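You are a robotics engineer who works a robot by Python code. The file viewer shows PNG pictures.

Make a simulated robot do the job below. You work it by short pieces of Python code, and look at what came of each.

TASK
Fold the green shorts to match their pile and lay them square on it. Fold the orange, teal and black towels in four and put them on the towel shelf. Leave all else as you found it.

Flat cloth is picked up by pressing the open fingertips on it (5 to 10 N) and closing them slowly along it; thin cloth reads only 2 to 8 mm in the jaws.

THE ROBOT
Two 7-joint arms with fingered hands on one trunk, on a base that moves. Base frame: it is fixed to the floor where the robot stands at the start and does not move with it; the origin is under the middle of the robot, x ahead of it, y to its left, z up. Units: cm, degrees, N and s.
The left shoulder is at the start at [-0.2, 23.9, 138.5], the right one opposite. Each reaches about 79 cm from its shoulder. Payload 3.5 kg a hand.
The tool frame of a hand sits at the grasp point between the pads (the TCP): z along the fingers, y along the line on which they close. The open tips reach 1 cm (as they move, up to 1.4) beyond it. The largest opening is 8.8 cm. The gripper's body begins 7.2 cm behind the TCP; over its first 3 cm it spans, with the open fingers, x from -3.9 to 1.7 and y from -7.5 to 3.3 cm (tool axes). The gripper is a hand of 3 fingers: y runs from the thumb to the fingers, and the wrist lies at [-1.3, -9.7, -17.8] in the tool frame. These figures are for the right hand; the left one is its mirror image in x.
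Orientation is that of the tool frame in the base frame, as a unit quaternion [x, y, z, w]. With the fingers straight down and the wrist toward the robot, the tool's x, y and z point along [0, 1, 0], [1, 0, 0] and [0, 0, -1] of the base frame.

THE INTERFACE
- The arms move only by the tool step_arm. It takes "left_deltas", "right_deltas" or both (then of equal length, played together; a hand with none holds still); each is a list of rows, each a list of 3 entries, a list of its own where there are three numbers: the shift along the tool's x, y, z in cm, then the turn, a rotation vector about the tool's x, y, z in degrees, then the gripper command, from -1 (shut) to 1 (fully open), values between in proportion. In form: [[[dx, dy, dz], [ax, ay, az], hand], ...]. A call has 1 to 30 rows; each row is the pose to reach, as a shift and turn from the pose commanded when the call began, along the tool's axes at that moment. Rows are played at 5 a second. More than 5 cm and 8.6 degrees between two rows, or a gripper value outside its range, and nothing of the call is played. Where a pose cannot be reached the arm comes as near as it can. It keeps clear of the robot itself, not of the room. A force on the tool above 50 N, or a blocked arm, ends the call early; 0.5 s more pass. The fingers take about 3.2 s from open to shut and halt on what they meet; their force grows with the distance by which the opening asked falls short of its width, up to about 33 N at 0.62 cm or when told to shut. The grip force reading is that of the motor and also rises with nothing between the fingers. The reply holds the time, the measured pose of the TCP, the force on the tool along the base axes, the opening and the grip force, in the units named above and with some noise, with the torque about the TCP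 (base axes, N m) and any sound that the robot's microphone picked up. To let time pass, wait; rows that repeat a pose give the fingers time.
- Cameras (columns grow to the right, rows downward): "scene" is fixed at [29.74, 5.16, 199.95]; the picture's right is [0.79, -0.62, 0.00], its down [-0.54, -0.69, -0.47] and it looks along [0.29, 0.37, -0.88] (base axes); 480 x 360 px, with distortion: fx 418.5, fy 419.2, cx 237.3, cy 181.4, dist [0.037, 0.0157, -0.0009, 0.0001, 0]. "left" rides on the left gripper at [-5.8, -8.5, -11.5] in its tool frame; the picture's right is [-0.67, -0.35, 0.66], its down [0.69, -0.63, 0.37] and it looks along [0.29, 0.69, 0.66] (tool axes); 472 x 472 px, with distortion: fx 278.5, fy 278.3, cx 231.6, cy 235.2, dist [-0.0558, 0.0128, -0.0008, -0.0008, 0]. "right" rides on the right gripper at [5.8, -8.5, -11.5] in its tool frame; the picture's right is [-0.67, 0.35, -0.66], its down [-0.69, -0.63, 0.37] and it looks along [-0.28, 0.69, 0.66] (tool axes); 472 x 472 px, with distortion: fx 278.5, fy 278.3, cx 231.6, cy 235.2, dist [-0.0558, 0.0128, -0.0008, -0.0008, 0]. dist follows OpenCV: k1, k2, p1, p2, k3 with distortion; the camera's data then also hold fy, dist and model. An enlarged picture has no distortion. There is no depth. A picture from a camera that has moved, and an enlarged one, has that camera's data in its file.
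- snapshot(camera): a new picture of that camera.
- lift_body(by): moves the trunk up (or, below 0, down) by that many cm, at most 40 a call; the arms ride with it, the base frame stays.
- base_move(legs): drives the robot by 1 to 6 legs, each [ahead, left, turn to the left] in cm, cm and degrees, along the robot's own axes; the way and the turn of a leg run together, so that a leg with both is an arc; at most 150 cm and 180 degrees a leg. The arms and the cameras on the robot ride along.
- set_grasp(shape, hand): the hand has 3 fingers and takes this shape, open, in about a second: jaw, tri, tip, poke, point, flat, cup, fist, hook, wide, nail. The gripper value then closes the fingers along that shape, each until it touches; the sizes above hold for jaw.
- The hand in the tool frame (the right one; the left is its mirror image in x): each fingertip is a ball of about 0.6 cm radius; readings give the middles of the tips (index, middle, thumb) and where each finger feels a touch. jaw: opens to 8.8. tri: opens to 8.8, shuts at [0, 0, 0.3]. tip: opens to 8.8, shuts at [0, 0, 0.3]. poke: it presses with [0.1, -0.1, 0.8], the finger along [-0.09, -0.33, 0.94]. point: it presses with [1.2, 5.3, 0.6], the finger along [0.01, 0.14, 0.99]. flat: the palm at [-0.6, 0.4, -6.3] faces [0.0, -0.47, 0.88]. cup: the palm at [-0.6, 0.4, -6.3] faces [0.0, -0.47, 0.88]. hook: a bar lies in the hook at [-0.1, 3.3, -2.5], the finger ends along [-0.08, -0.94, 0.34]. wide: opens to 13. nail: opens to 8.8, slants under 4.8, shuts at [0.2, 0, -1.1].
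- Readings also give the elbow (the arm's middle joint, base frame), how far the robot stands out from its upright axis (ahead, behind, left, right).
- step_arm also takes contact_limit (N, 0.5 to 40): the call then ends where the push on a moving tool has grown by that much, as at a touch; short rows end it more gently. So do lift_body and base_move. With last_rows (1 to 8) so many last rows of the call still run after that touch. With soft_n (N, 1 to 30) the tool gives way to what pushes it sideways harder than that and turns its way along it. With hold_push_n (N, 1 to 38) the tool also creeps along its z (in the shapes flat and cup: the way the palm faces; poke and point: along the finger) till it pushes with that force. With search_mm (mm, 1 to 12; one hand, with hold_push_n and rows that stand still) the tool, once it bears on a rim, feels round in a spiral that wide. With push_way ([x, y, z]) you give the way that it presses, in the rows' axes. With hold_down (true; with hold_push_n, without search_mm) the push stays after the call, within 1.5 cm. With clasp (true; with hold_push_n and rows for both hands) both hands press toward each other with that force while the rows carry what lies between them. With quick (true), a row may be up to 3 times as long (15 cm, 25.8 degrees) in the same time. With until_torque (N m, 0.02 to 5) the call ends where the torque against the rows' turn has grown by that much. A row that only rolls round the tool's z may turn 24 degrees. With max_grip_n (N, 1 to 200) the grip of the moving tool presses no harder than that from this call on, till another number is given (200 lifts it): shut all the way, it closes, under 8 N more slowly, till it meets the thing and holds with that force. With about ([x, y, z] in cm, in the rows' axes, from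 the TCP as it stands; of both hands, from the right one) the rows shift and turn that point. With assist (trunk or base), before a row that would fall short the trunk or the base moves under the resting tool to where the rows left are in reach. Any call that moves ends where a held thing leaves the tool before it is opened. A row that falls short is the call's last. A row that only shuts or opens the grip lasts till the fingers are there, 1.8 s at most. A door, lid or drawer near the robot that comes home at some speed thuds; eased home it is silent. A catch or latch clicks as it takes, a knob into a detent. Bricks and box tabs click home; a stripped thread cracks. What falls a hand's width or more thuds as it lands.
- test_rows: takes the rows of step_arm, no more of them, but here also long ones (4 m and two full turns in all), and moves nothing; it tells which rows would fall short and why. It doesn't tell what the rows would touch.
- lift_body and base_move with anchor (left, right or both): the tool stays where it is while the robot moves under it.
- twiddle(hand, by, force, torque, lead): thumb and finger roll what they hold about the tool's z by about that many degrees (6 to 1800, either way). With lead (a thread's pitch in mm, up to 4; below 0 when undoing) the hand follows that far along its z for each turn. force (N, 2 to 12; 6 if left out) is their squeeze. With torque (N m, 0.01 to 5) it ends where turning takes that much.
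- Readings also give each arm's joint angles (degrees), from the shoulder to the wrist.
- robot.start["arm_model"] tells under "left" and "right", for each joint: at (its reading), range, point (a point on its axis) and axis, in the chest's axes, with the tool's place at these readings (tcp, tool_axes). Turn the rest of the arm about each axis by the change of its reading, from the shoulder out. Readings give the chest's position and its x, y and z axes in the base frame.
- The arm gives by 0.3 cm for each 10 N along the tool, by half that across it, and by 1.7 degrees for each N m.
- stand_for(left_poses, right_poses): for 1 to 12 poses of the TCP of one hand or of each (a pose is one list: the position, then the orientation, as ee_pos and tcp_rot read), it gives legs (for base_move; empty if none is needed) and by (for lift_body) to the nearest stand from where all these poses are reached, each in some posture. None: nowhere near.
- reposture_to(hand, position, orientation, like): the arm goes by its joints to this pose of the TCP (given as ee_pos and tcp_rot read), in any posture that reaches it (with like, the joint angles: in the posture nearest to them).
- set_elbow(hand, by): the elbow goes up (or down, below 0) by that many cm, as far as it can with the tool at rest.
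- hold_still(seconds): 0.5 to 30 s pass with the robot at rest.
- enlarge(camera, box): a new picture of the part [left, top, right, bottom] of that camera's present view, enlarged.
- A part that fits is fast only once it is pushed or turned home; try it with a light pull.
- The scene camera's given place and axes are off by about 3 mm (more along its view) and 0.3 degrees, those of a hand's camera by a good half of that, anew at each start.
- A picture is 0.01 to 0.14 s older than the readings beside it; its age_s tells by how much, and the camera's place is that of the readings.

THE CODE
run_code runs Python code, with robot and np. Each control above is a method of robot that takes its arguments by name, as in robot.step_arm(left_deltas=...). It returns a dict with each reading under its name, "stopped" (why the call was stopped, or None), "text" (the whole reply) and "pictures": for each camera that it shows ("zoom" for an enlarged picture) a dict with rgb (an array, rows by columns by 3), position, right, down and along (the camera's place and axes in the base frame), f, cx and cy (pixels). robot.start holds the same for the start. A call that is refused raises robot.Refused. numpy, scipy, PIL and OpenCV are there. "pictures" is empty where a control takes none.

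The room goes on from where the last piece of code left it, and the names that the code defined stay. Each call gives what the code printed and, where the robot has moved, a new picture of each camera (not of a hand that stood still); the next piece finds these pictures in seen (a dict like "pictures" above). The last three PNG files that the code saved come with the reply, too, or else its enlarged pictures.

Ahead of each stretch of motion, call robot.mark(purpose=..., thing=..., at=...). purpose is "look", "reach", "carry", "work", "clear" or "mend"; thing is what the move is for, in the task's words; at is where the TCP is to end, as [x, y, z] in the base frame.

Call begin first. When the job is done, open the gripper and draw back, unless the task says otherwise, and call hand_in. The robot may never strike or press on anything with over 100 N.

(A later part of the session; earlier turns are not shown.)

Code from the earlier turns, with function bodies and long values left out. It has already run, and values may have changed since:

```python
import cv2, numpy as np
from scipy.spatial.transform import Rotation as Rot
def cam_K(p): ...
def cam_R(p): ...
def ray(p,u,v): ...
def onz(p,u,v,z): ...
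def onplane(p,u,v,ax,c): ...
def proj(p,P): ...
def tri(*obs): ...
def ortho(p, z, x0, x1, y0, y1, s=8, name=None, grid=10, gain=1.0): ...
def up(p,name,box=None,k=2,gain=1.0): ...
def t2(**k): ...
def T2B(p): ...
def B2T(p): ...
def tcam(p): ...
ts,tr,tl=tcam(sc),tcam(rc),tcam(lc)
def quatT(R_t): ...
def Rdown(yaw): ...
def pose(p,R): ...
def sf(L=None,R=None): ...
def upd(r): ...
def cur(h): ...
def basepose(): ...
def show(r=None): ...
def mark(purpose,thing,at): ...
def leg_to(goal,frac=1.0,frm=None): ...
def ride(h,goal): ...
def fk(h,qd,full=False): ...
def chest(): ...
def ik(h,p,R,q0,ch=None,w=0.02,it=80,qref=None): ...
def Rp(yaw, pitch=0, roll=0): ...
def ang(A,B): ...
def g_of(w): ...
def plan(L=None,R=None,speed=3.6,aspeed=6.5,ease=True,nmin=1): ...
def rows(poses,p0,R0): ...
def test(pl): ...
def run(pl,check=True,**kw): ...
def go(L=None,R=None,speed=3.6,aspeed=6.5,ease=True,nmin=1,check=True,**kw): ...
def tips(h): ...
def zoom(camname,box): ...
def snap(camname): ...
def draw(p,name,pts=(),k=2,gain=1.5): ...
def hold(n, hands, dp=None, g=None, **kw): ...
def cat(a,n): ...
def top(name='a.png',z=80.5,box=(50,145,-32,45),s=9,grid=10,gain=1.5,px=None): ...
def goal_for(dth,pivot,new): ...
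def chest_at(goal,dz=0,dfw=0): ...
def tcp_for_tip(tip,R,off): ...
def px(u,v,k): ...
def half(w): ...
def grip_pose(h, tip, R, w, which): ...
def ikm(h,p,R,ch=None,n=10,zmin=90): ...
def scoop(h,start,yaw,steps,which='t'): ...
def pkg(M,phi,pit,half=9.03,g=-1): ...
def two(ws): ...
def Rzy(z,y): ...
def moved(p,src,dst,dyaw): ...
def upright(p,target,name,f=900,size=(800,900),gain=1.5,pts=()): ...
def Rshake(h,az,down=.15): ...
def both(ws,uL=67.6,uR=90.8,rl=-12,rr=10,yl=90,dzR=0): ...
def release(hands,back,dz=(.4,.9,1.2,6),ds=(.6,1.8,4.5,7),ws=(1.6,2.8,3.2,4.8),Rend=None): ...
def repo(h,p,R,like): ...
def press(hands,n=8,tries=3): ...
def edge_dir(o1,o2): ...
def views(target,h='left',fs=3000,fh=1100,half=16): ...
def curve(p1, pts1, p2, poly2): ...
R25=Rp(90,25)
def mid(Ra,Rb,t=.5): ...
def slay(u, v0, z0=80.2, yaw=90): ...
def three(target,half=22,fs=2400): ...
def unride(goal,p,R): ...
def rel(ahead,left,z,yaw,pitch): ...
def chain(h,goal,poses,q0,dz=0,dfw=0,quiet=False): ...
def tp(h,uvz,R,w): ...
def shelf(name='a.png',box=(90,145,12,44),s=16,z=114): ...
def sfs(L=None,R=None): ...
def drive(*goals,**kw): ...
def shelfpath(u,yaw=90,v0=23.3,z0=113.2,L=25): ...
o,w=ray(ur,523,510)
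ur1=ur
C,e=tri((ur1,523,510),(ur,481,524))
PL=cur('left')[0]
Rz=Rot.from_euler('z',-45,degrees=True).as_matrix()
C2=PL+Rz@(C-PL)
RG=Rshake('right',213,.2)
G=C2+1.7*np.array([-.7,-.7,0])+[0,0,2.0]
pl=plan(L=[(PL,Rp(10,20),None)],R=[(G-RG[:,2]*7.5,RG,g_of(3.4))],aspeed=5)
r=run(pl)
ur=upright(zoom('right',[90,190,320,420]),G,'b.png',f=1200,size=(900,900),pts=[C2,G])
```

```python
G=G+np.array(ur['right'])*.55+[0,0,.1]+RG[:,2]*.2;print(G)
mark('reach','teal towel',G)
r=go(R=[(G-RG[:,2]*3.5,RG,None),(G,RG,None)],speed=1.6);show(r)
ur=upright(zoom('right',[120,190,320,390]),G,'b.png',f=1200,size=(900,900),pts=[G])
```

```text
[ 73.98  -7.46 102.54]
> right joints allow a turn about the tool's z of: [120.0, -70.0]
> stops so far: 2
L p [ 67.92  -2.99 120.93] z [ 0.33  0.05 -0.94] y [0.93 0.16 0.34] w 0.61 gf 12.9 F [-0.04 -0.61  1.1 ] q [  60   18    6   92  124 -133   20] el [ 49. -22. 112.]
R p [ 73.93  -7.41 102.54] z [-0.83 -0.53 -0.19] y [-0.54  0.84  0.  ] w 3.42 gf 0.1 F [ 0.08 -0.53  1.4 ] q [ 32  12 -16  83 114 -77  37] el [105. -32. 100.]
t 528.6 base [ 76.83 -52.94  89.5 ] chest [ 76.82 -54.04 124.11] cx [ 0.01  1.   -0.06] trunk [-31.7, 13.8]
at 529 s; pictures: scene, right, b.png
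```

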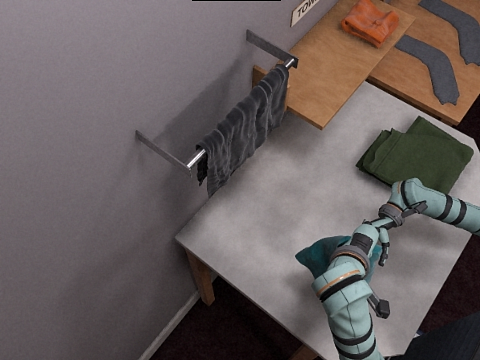

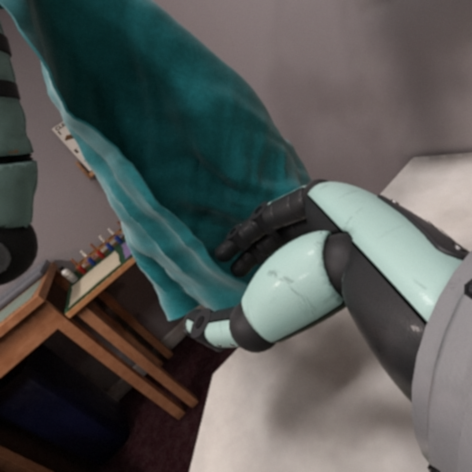

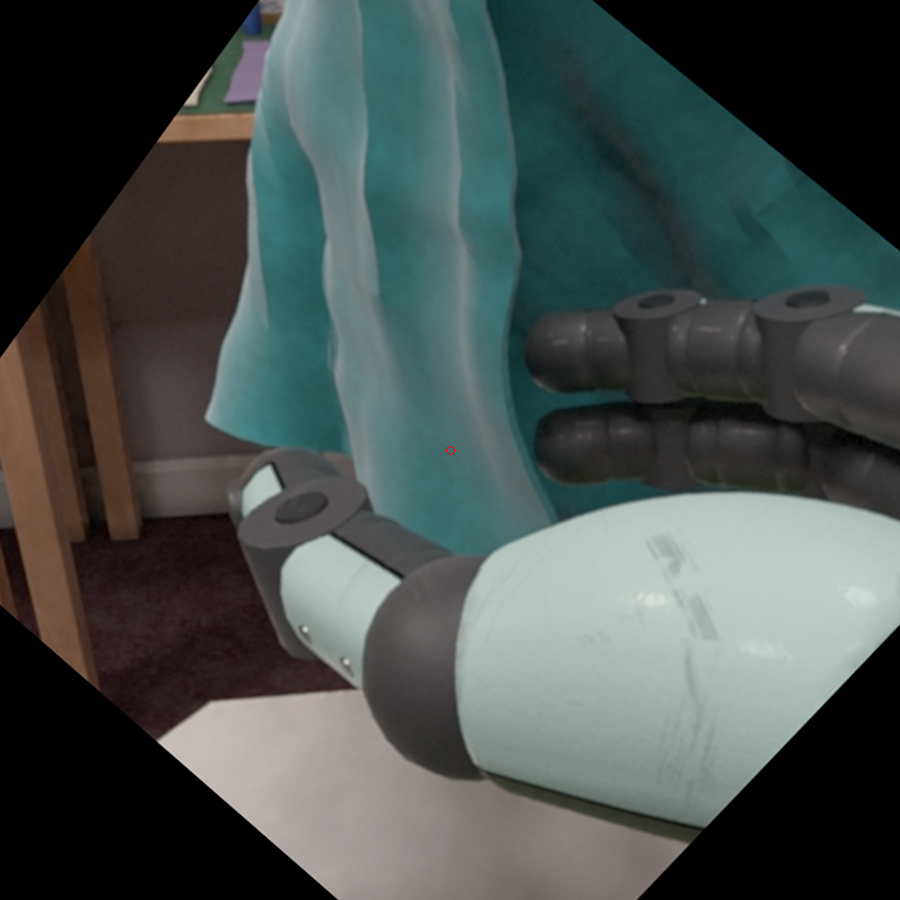

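```python
mark('work','teal towel',G)
r=run(cat(hold(7,['right'],RG[:,2]*.3,g=-1),3),max_grip_n=13);show(r)
p,R=cur('right')
mark('work','teal towel',p+[6,0,4])
r=go(R=[(p+[6,0,4],Rshake('right',200,.5),None)],speed=2);show(r)
rc=snap('right');draw(rc,'b.png');lc=snap('left');draw(lc,'c.png')
```

```text
> right joints allow a turn about the tool's z of: [120.0, -70.0]
> stops so far: 2
L p [ 67.94  -2.99 120.9 ] z [ 0.33  0.06 -0.94] y [0.93 0.16 0.34] w 0.61 gf 13.4 F [ 0.06 -0.63  0.1 ] q [  60   18    6   92  123 -133   20] el [ 49. -22. 112.]
R p [ 73.66  -7.56 102.47] z [-0.83 -0.53 -0.19] y [-0.54  0.84  0.  ] w 0.0 gf 12.6 F [ 0.72 -0.89  1.6 ] q [ 32  12 -16  84 114 -77  37] el [105. -33. 100.]
t 533.4 base [ 76.83 -52.94  89.5 ] chest [ 76.82 -54.03 124.11] cx [ 0.01  1.   -0.06] trunk [-31.7, 13.8]
> right joints allow a turn about the tool's z of: [120.0, -100.0]
> stops so far: 2
L p [ 67.96  -2.98 120.92] z [ 0.33  0.05 -0.94] y [0.93 0.16 0.34] w 0.61 gf 13.1 F [-0.26 -0.66  1.3 ] q [  60   18    6   92  123 -133   20] el [ 49. -22. 112.]
R p [ 79.7   -7.56 106.51] z [-0.84 -0.31 -0.45] y [-0.35  0.94  0.  ] w 0.0 gf 13.0 F [ 0.07 -0.12  0.7 ] q [ 30  26 -16 106  96 -73  59] el [112. -33. 101.]
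t 535.1 base [ 76.83 -52.95  89.5 ] chest [ 76.85 -54.04 124.11] cx [ 0.01  1.   -0.06] trunk [-31.7, 13.8]
at 536 s; pictures: scene, right, b.png, c.png
```

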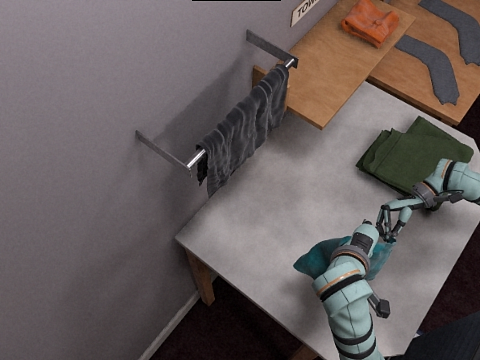

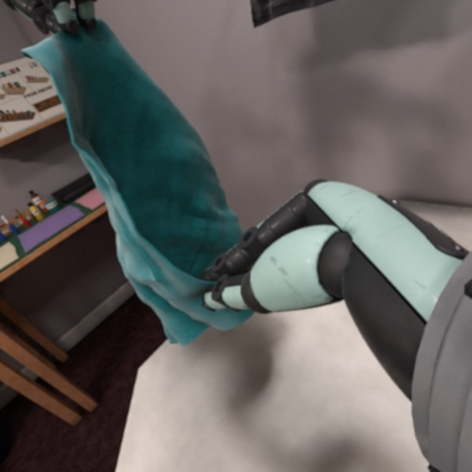

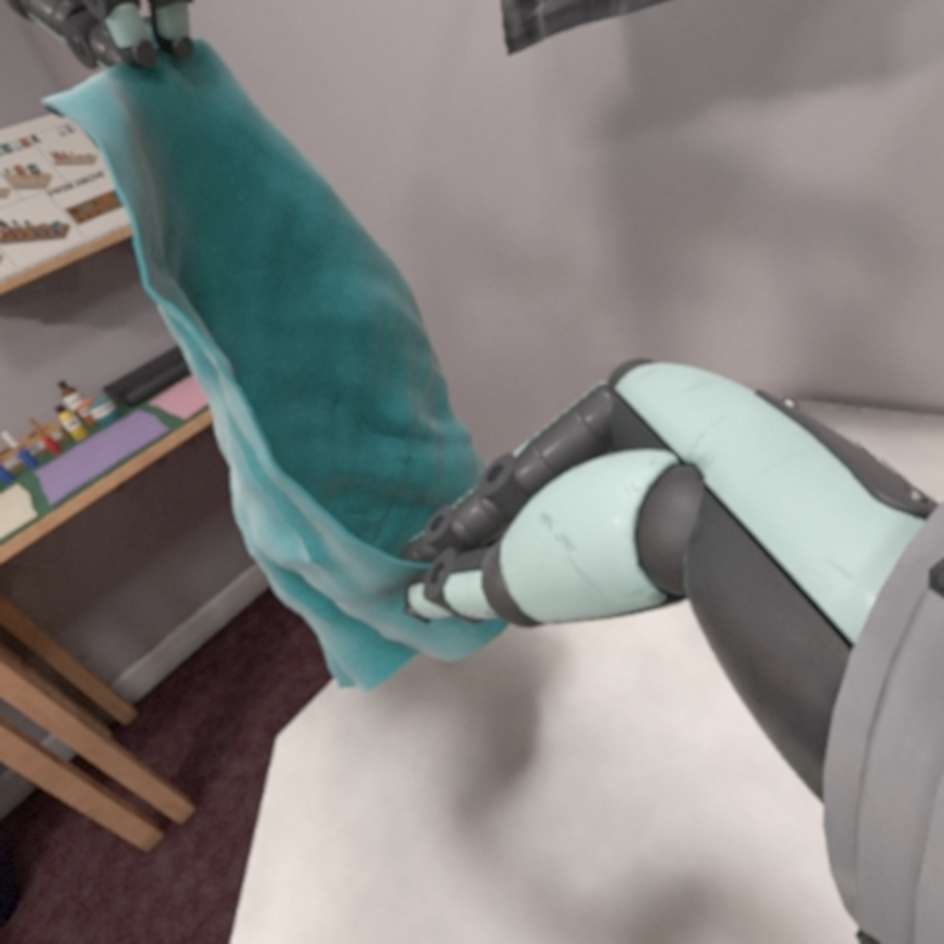

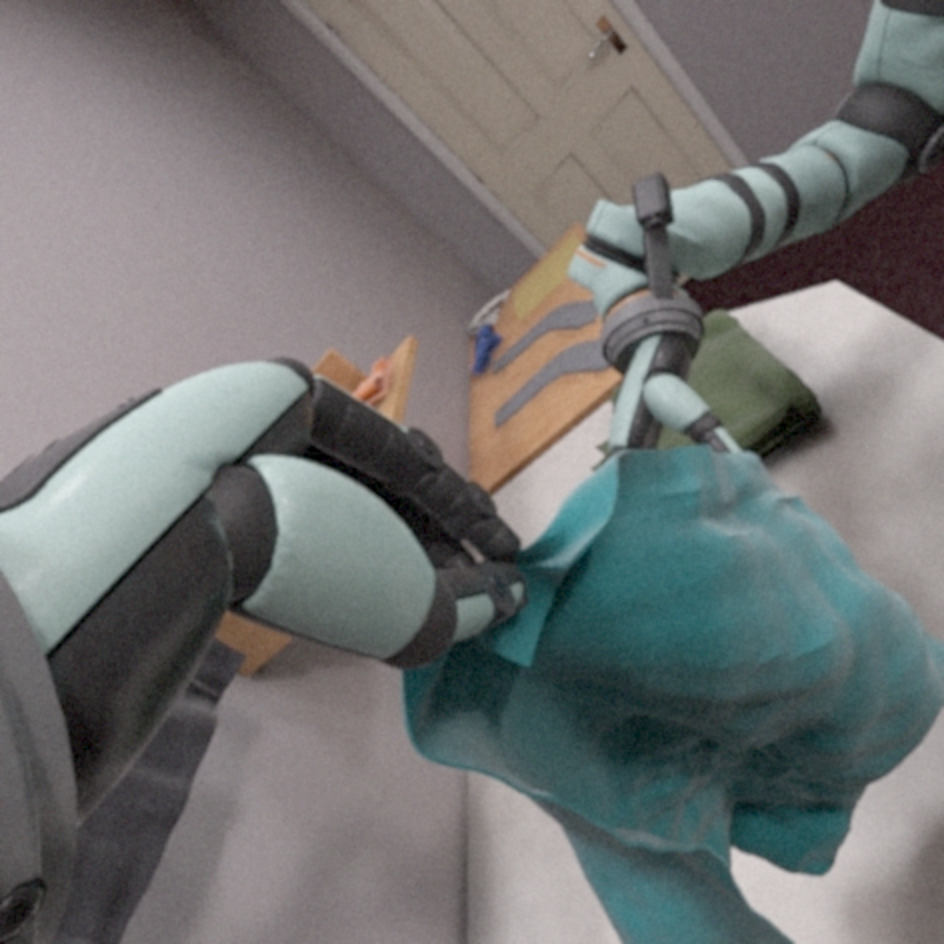

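```python
v=-8;RR=cur('right')[1]
mark('work','teal towel',[64,v,111])
pl=plan(L=[([60,(v-3)/2,116.5],Rp(50,22),None),([53.6,v,111],R25,None)],R=[([78,-8,109.5],mid(RR,R25),None),([73.8,v,111],R25,None)],aspeed=6)
print(test(pl),[round(float(np.linalg.norm(a[0]-b_[0])),1) for a,b_ in zip(pl['left'],pl['right'])])
r=run(pl);show(r)
robot.hold_still(seconds=0.6)
us,lc,rc=three([64,v,100])
```

```text
every row is in reach [19.1, 19.0, 19.0, 19.0, 19.1, 19.2, 19.4, 19.6, 19.8, 19.9, 20.0, 20.1, 20.2, 20.2, 20.2]
> left joints allow a turn about the tool's z of: [310.0, -50.0]
> right joints allow a turn about the tool's z of: [30.0, -340.0]
> stops so far: 2
L p [ 53.67  -8.05 110.99] z [ 0.    0.42 -0.91] y [0.   0.91 0.42] w 0.58 gf 12.8 F [ 0.95 -1.66  1.7 ] q [  23   12    4  141   49 -123   53] el [ 47. -36.  98.]
R p [ 73.84  -7.95 110.93] z [ 0.    0.42 -0.91] y [0.   0.91 0.42] w 0.0 gf 12.9 F [-1.2  1.   1. ] q [  56    9  -48  118   49 -145  116] el [ 99. -24. 107.]
t 540.1 base [ 76.83 -52.95  89.5 ] chest [ 76.76 -54.14 124.13] cx [ 0.01  1.   -0.05] trunk [-31.7, 13.8]
at 541 s; pictures: scene, right, left, a.png, b.png, c.png
```

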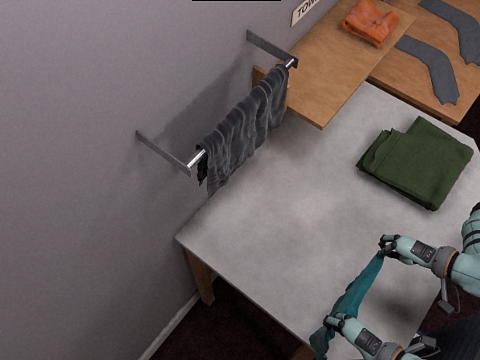

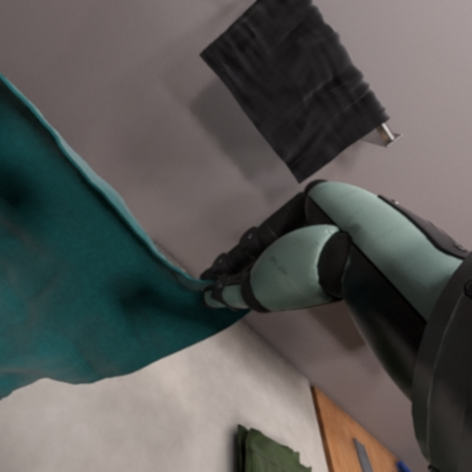

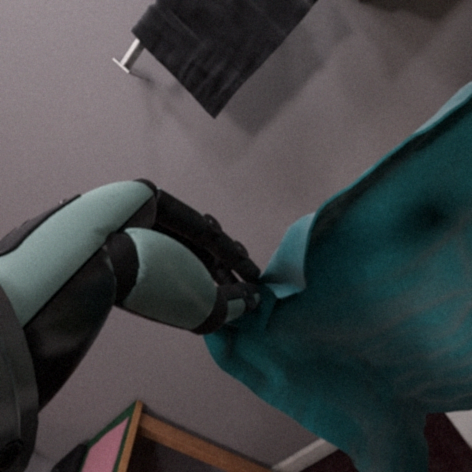

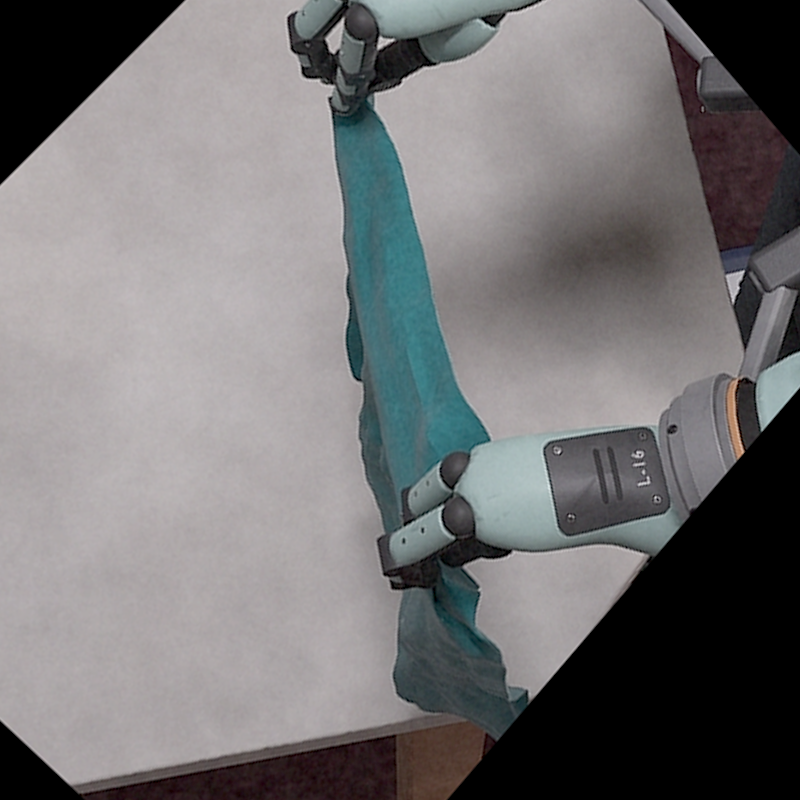

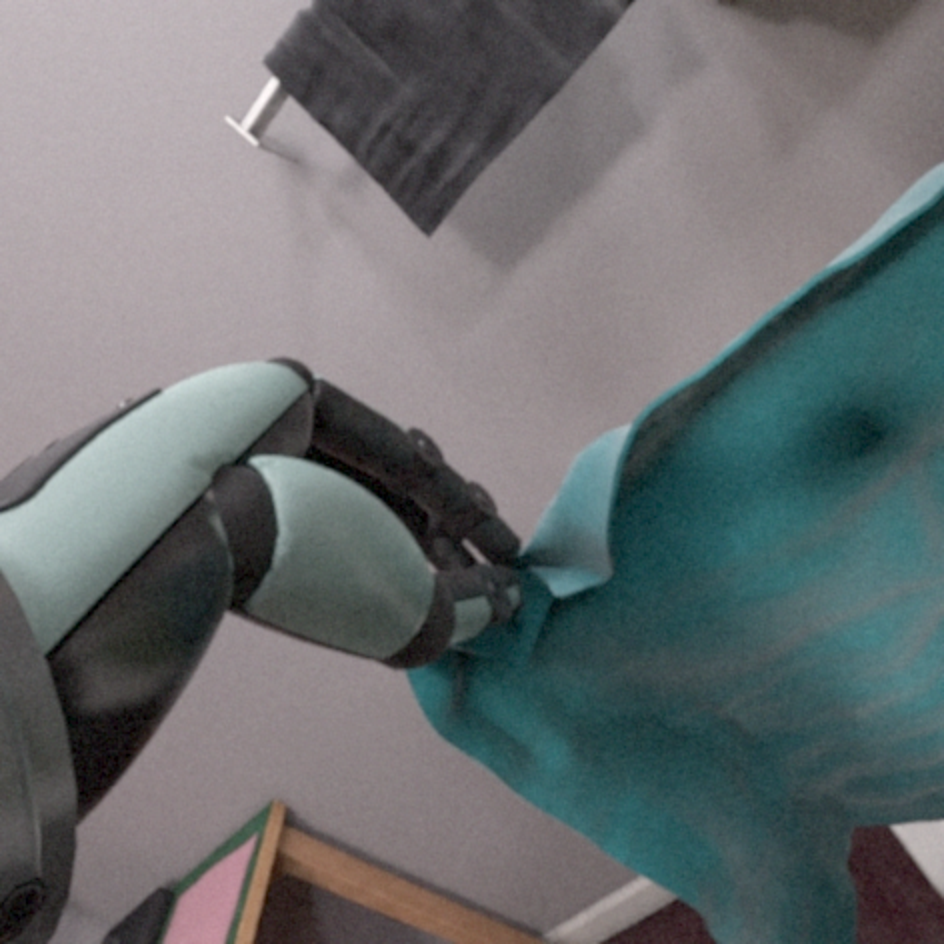

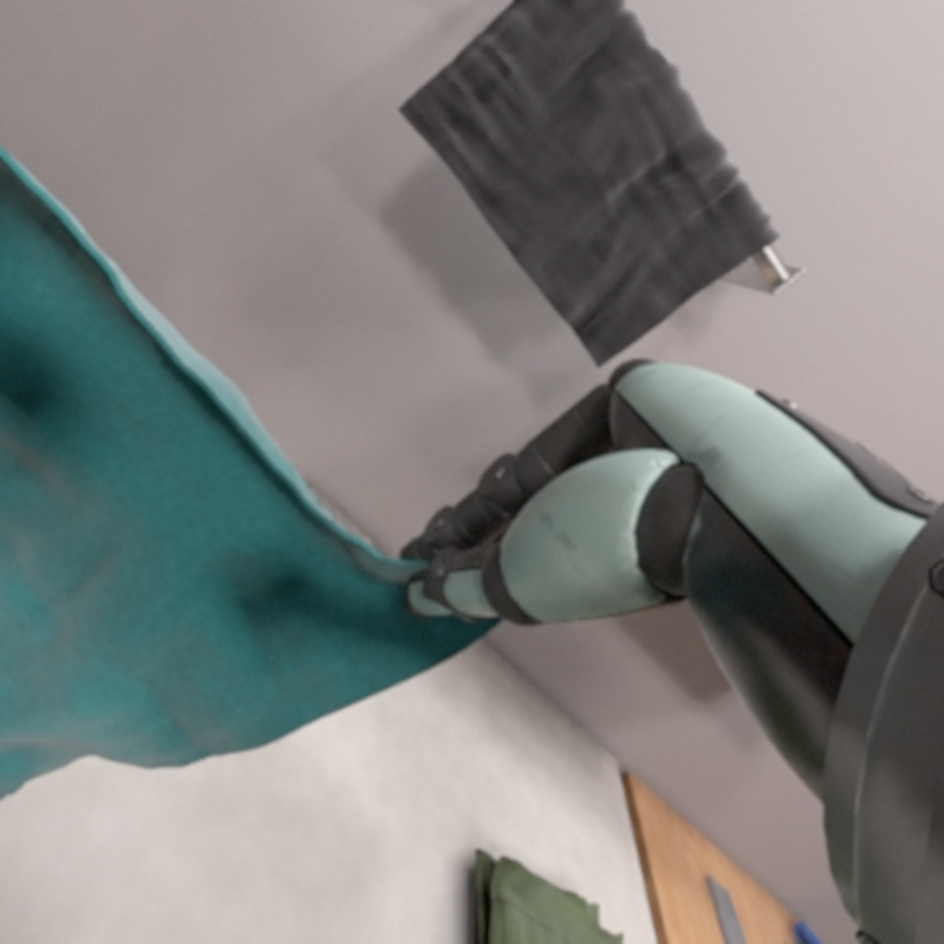

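```python
mark('work','teal towel',[68,-4.5,101.5])
RLs=Rshake('left',10,.25)
pl=plan(L=[([60,-6,107.5],mid(R25,RLs),None),([68.5,-4.5,101.8],RLs,None)],R=[([76,-6,116.5],Rp(92,20),None),([77,-4,120],Rp(95,15),None)],aspeed=6)
print(test(pl),[round(float(np.linalg.norm(a[0]-b_[0])),1) for a,b_ in zip(pl['left'],pl['right'])])
r=run(pl);show(r)
p,R=cur('left')
mark('clear','teal towel',p-R[:,2]*8)
pl={'left':[(p-R[:,2]*s,R,g_of(w)) for s,w in [(0,.8),(0,1.8),(.4,2.8),(1.5,3.6),(3.3,3.6),(5.3,3.6),(7.2,3.6),(8,3.6)]]}
r=run(pl);show(r)
robot.hold_still(seconds=1.0)
us,ul=views([69,-4,102],'left',half=14,fh=1000,fs=4000)
```

```text
every row is in reach [20.0, 19.7, 19.3, 19.0, 18.7, 18.5, 18.3, 18.3, 18.3, 18.5, 18.8, 19.3, 19.8, 20.1]
> left joints allow a turn about the tool's z of: [10.0, -80.0]
> right joints allow a turn about the tool's z of: [30.0, -150.0]
> stops so far: 2
L p [ 68.49  -4.39 101.84] z [ 0.96  0.17 -0.24] y [-0.17  0.98  0.  ] w 0.58 gf 13.3 F [ 0.82  0.01 -0.3 ] q [ 10  14  -7 112  68 -51  61] el [ 46. -43.  95.]
R p [ 76.95  -3.97 119.97] z [-0.02  0.26 -0.96] y [-0.08  0.96  0.26] w 0.0 gf 12.8 F [ 0.26  0.66 -0.3 ] q [  71   17  -33  110   81 -149  115] el [101. -20. 116.]
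t 544.5 base [ 76.83 -52.95  89.5 ] chest [ 76.77 -54.12 124.16] cx [ 0.01  1.   -0.05] trunk [-31.7, 13.8]
> left joints allow a turn about the tool's z of: [110.0, -130.0]
> stops so far: 2
L p [ 60.82  -5.8  103.73] z [ 0.96  0.17 -0.24] y [-0.17  0.98  0.  ] w 3.45 gf 0.0 F [ 1.48 -0.25 -0.2 ] q [  7  25   0 115  83 -53  59] el [ 40. -45.  97.]
R p [ 76.99  -3.97 119.97] z [-0.02  0.26 -0.96] y [-0.08  0.96  0.26] w 0.0 gf 13.1 F [ 0.44  0.1  -0.6 ] q [  71   17  -33  110   81 -149  115] el [101. -20. 116.]
t 547.6 base [ 76.83 -52.94  89.5 ] chest [ 76.74 -54.15 124.17] cx [ 0.01  1.   -0.05] trunk [-31.7, 13.8]
at 550 s; pictures: scene, right, left, a.png, b.png
```

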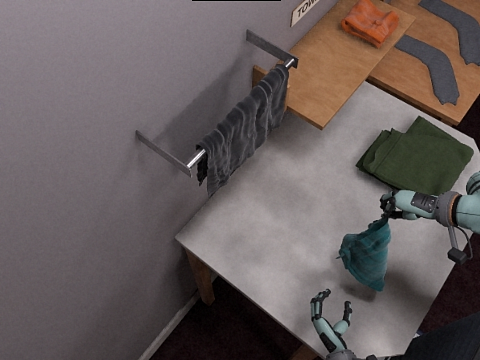

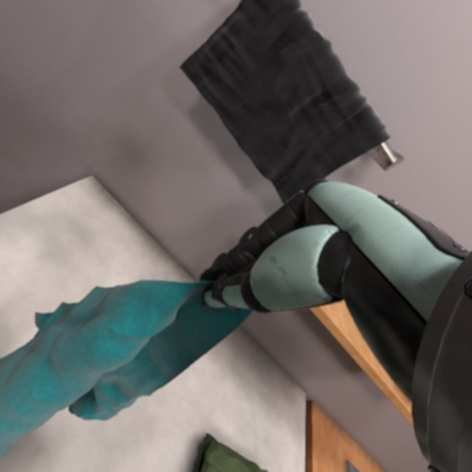

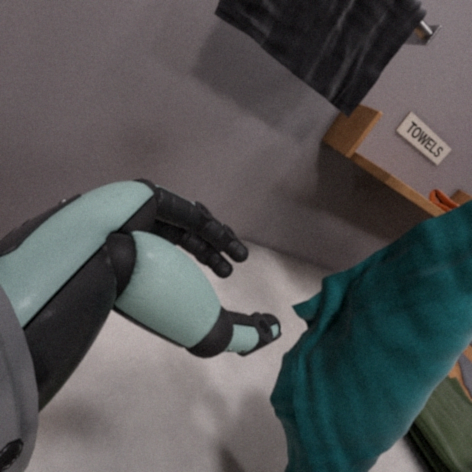

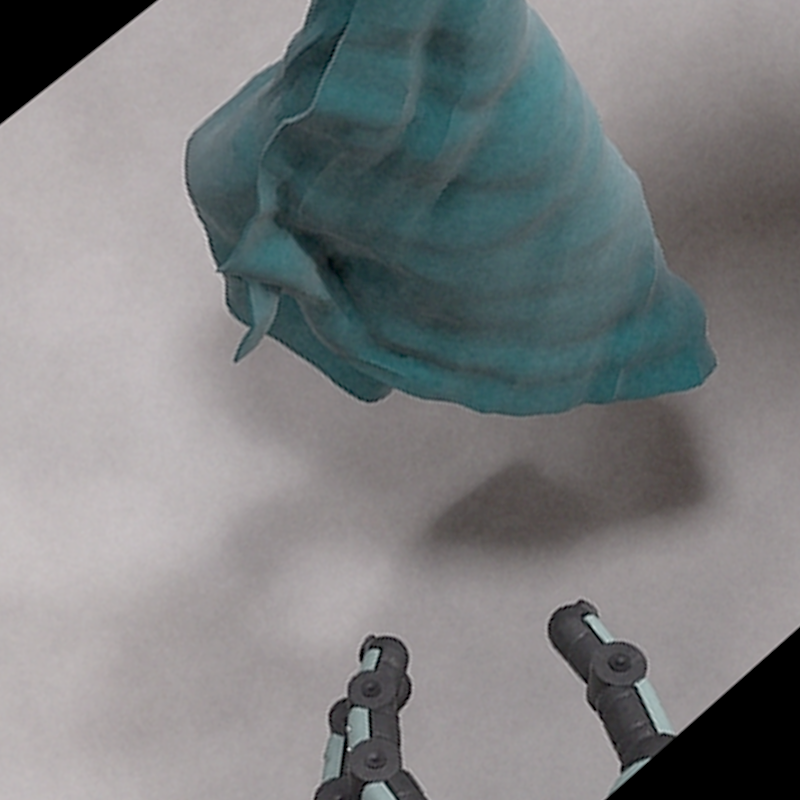

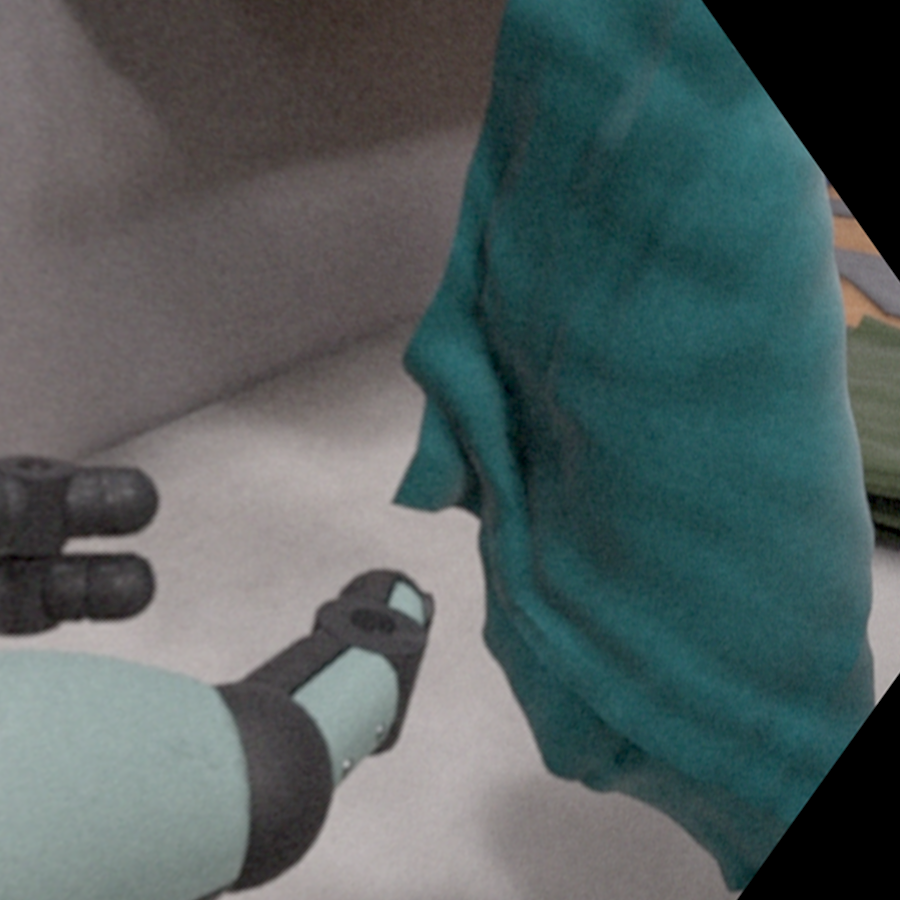

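```python
C,e=tri((us,236,362),(ul,394,503));print(C.round(2),e)
print(tri((us,218,270),(ul,404,358)))
uv=proj(ts,[C+[1,0,2]])[0]
z2=zoom('scene',[uv[0]-17,uv[1]-17,uv[0]+17,uv[1]+17]);u2=upright(z2,C+[1,0,2],'a.png',f=9000,size=(700,700),pts=[C])
lc=snap('left');uv=proj(lc,[C+[1,0,2]])[0]
u3=upright(zoom('left',[uv[0]-55,uv[1]-55,uv[0]+55,uv[1]+55]),C+[1,0,2],'b.png',f=2200,size=(700,700),pts=[C],gain=2)
rc=snap('right');uv=proj(rc,[C+[1,0,2]])[0];x0=max(0,uv[0]-45)
z4=zoom('right',[x0,uv[1]-45,x0+90,uv[1]+45]);draw(z4,'c.png',pts=[C],k=1.5)
```

```text
[72.12  0.34 97.71] [0.03, 0.03]
(array([ 73.09,   0.62, 101.85]), [0.02, 0.02])
at 550 s; pictures: a.png, b.png, c.png
```

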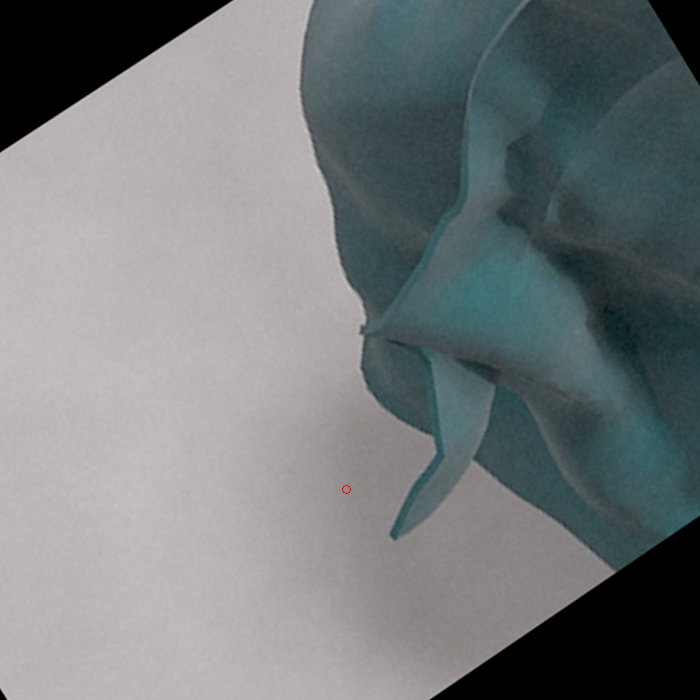

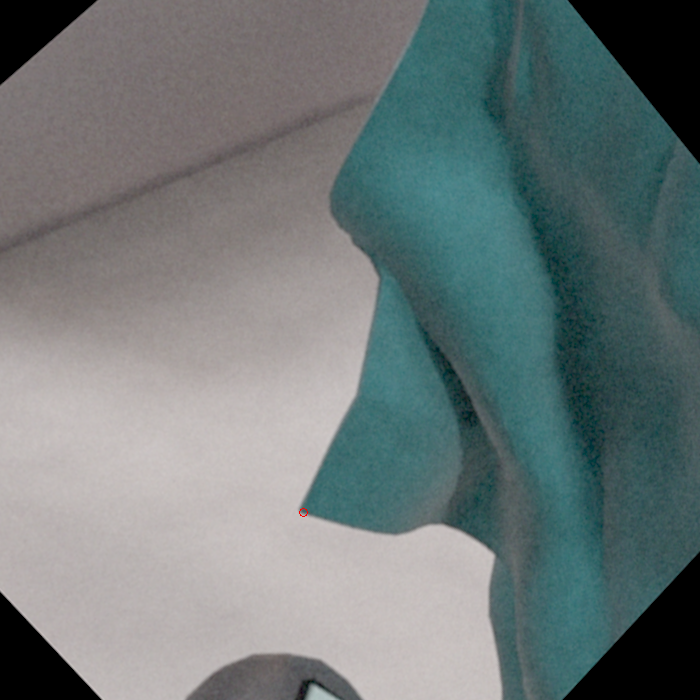

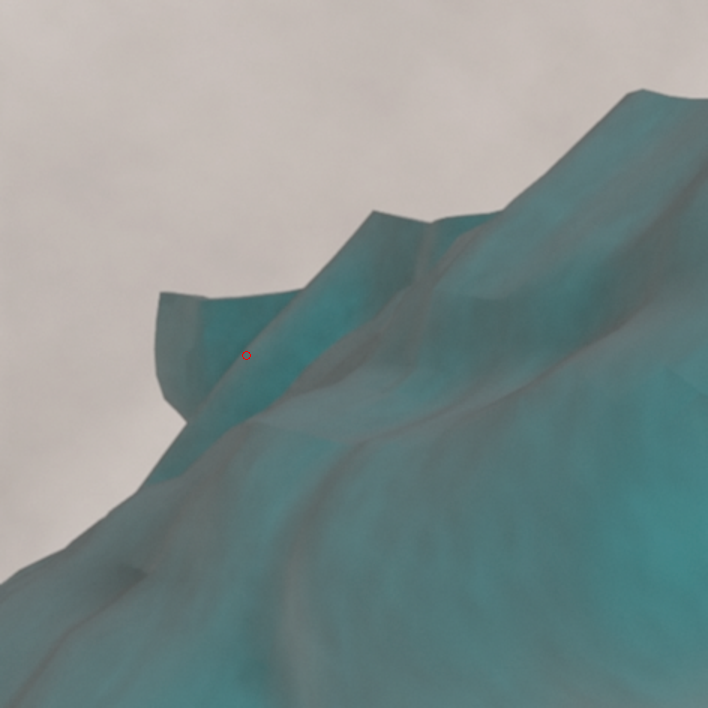

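```python
C,e=tri((u2,395,538),(u3,300,511));print(C,e)
RG=Rshake('left',-22,.15);Gp=np.array([71.85,0,97.7])+[1.3,-.45,1.3]
T=Gp-RG[:,1]*.8
mark('reach','teal towel',Gp)
pl=plan(L=[tp('left',T-RG[:,2]*4.0,RG,2.4)],speed=2.5,aspeed=5);print(test(pl))
r=run(pl);show(r)
robot.hold_still(seconds=1.0)
def two(P,h='left',fs=8000,fh=1700,pts=()):
    hc=snap(h);uv=proj(hc,[P])[0];d=np.linalg.norm(np.array(hc['position'])-P);s=min(200,278*5.5/d)
    x0=np.clip(uv[0]-s,0,472-2*s);y0=np.clip(uv[1]-s,0,472-2*s)
    b_=upright(zoom(h,[x0,y0,x0+2*s,y0+2*s]),P,'b.png',f=fh,size=(800,800),pts=pts,gain=2)
    uv=proj(ts,[P])[0];x0=np.clip(uv[0]-22,0,436);y0=np.clip(uv[1]-22,0,316)
    a_=upright(zoom('scene',[x0,y0,x0+44,y0+44]),P,'a.png',f=fs,size=(800,800),pts=pts,gain=1.7)
    return a_,b_
u2,u3=two(Gp,pts=[Gp,T])
```

```text
[71.26 -0.31 98.33] [0.02, 0.02]
every row is in reach
> left joints allow a turn about the tool's z of: [30.0, -100.0]
> stops so far: 2
L p [69.65  2.13 99.66] z [ 0.92 -0.37 -0.15] y [0.37 0.93 0.  ] w 2.49 gf 0.1 F [-0.61  0.04 -1.2 ] q [ 38  18  -8  60 126 -79  23] el [ 46. -29. 103.]
R p [ 77.01  -3.97 119.99] z [-0.02  0.26 -0.96] y [-0.08  0.96  0.26] w 0.0 gf 13.1 F [ 0.07  0.29 -0.8 ] q [  71   17  -33  111   82 -149  115] el [101. -20. 116.]
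t 551.8 base [ 76.83 -52.95  89.5 ] chest [ 76.77 -54.05 124.17] cx [ 0.01  1.   -0.05] trunk [-31.7, 13.8]
at 553 s; pictures: scene, left, b.png, a.png
```

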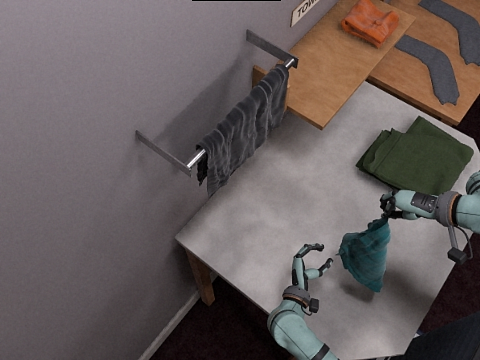

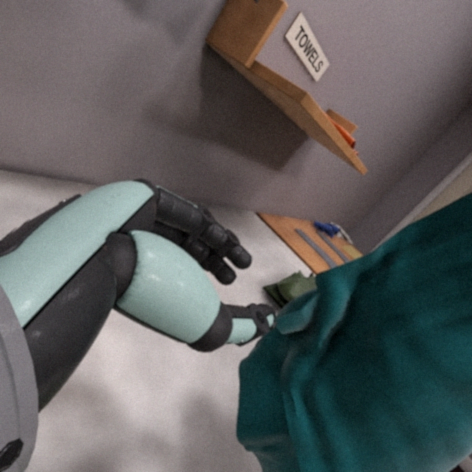

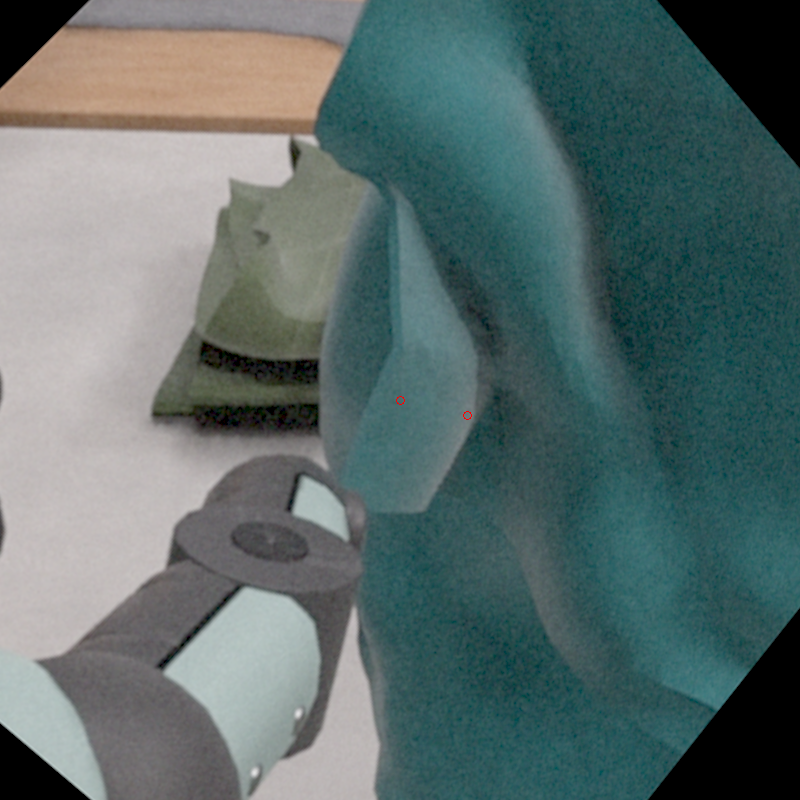

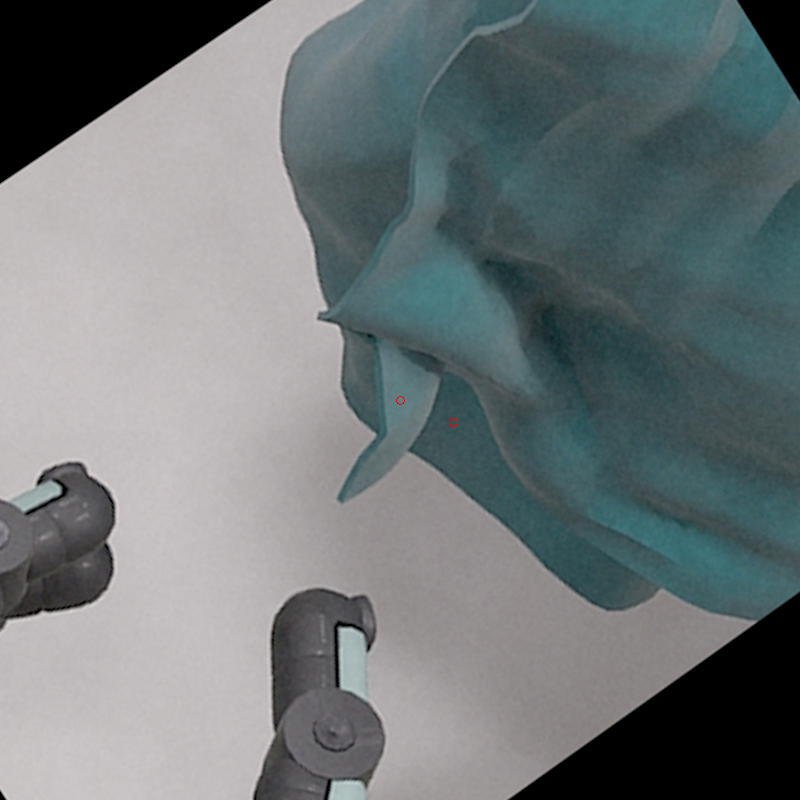

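```python
T2=T+RG[:,2]*.5+[0,0,-.2]
r=go(L=[tp('left',T-RG[:,2]*1.8-RG[:,1]*.35,RG,2.4),tp('left',T2,RG,2.4)],speed=1.1);show(r)
u2,u3=two(Gp,pts=[Gp,T2])
```

```text
> left joints allow a turn about the tool's z of: [40.0, -110.0]
> stops so far: 2
L p [73.74  0.47 98.78] z [ 0.92 -0.36 -0.15] y [0.37 0.93 0.  ] w 2.52 gf 0.1 F [ 0.98 -0.64  0.  ] q [ 36  15 -10  65 121 -73  23] el [ 48. -30. 101.]
R p [ 77.04  -3.94 119.98] z [-0.02  0.26 -0.96] y [-0.08  0.96  0.26] w 0.0 gf 12.7 F [ 0.05  0.19 -0.7 ] q [  71   17  -33  111   81 -149  115] el [101. -20. 116.]
t 554.2 base [ 76.83 -52.94  89.5 ] chest [ 76.8  -54.04 124.17] cx [ 0.01  1.   -0.05] trunk [-31.7, 13.8]
at 555 s; pictures: scene, left, b.png, a.png
```

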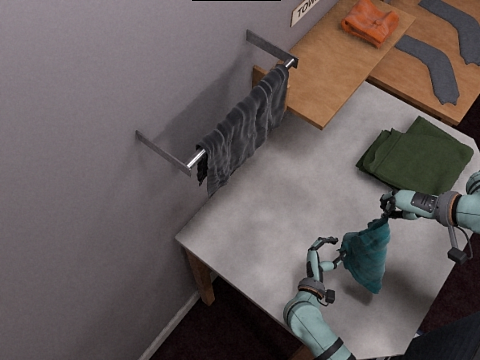

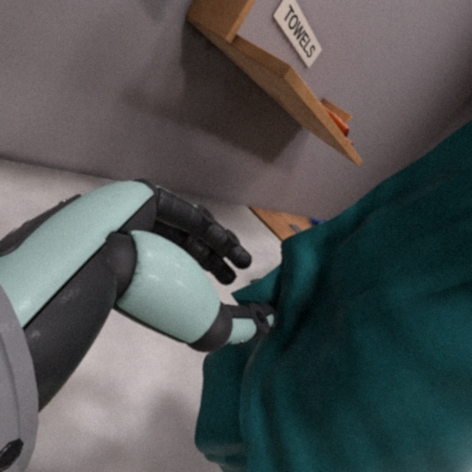

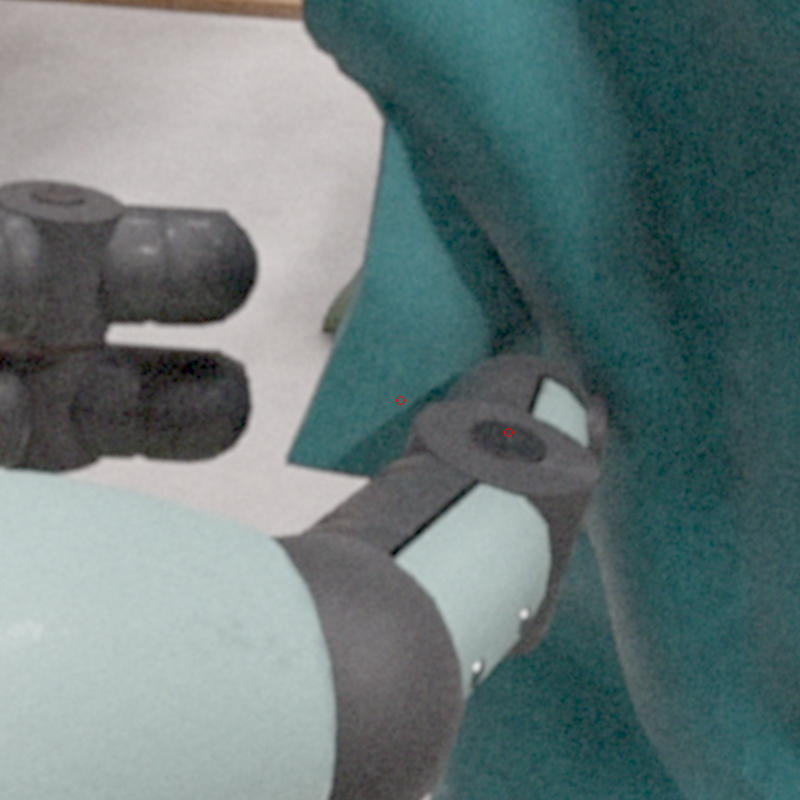

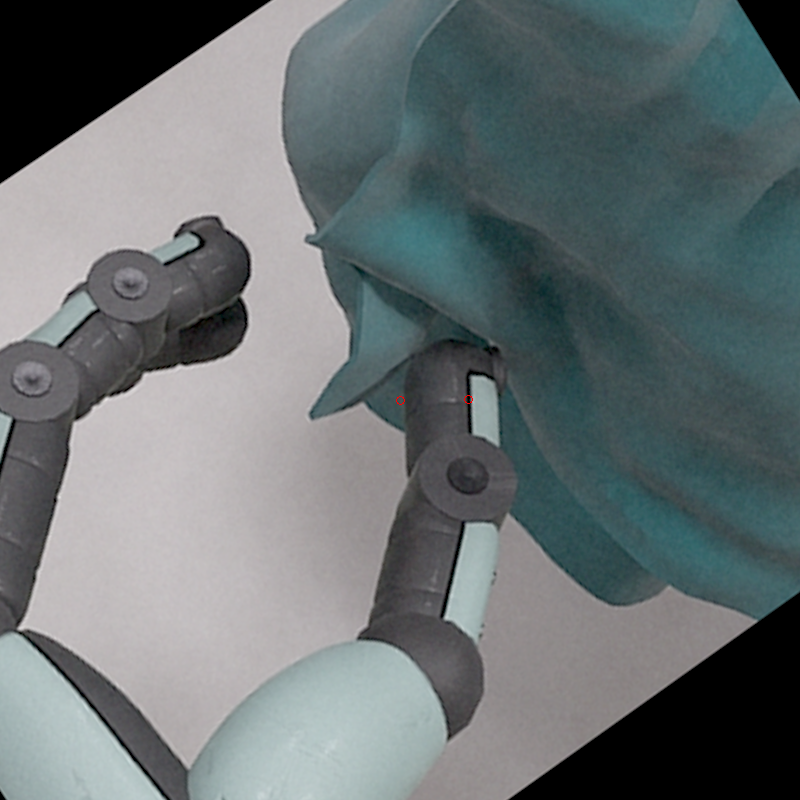

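```python
th=np.array(tips('left')[2]);th3=th+RG[:,2]*.3+RG[:,1]*.3
mark('work','teal towel',th3)
k=[tp('left',th+(th3-th)*s,RG,2.4*(1-s)) for s in np.linspace(1/6,1,6)]
r=run({'left':k+[k[-1]]*4},max_grip_n=13);show(r)
p,R=cur('left')
mark('work','teal towel',p+[-5,-1,4])
r=go(L=[(p+[-5,-1,4],Rshake('left',-10,.35),None)],speed=1.8);show(r)
u2,u3=two(cur('left')[0])
```

```text
> left joints allow a turn about the tool's z of: [40.0, -110.0]
> stops so far: 2
L p [73.67 -0.52 98.67] z [ 0.92 -0.37 -0.15] y [ 0.38  0.93 -0.  ] w 0.0 gf 13.1 F [ 0.8   0.33 -2.2 ] q [ 34  15 -11  68 120 -73  25] el [ 48. -31. 101.]
R p [ 77.02  -3.94 119.98] z [-0.02  0.26 -0.96] y [-0.08  0.96  0.26] w 0.0 gf 13.7 F [-0.01  0.41 -0.7 ] q [  71   17  -33  111   81 -149  115] el [101. -20. 116.]
t 556.7 base [ 76.83 -52.94  89.5 ] chest [ 76.79 -54.05 124.17] cx [ 0.01  1.   -0.05] trunk [-31.7, 13.8]
> left joints allow a turn about the tool's z of: [100.0, -120.0]
> stops so far: 2
L p [ 68.65  -1.53 102.73] z [ 0.93 -0.17 -0.33] y [0.18 0.98 0.  ] w 0.0 gf 13.1 F [ 0.59 -0.55 -1.1 ] q [ 26  27 -12  94 101 -61  44] el [ 41. -35. 100.]
R p [ 76.99  -3.95 119.98] z [-0.02  0.26 -0.96] y [-0.08  0.96  0.26] w 0.0 gf 13.0 F [ 0.05 -0.22 -0.7 ] q [  71   17  -33  110   81 -149  115] el [101. -20. 116.]
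t 558.7 base [ 76.83 -52.94  89.5 ] chest [ 76.75 -54.08 124.17] cx [ 0.01  1.   -0.05] trunk [-31.7, 13.8]
at 561 s; pictures: scene, left, b.png, a.png
```

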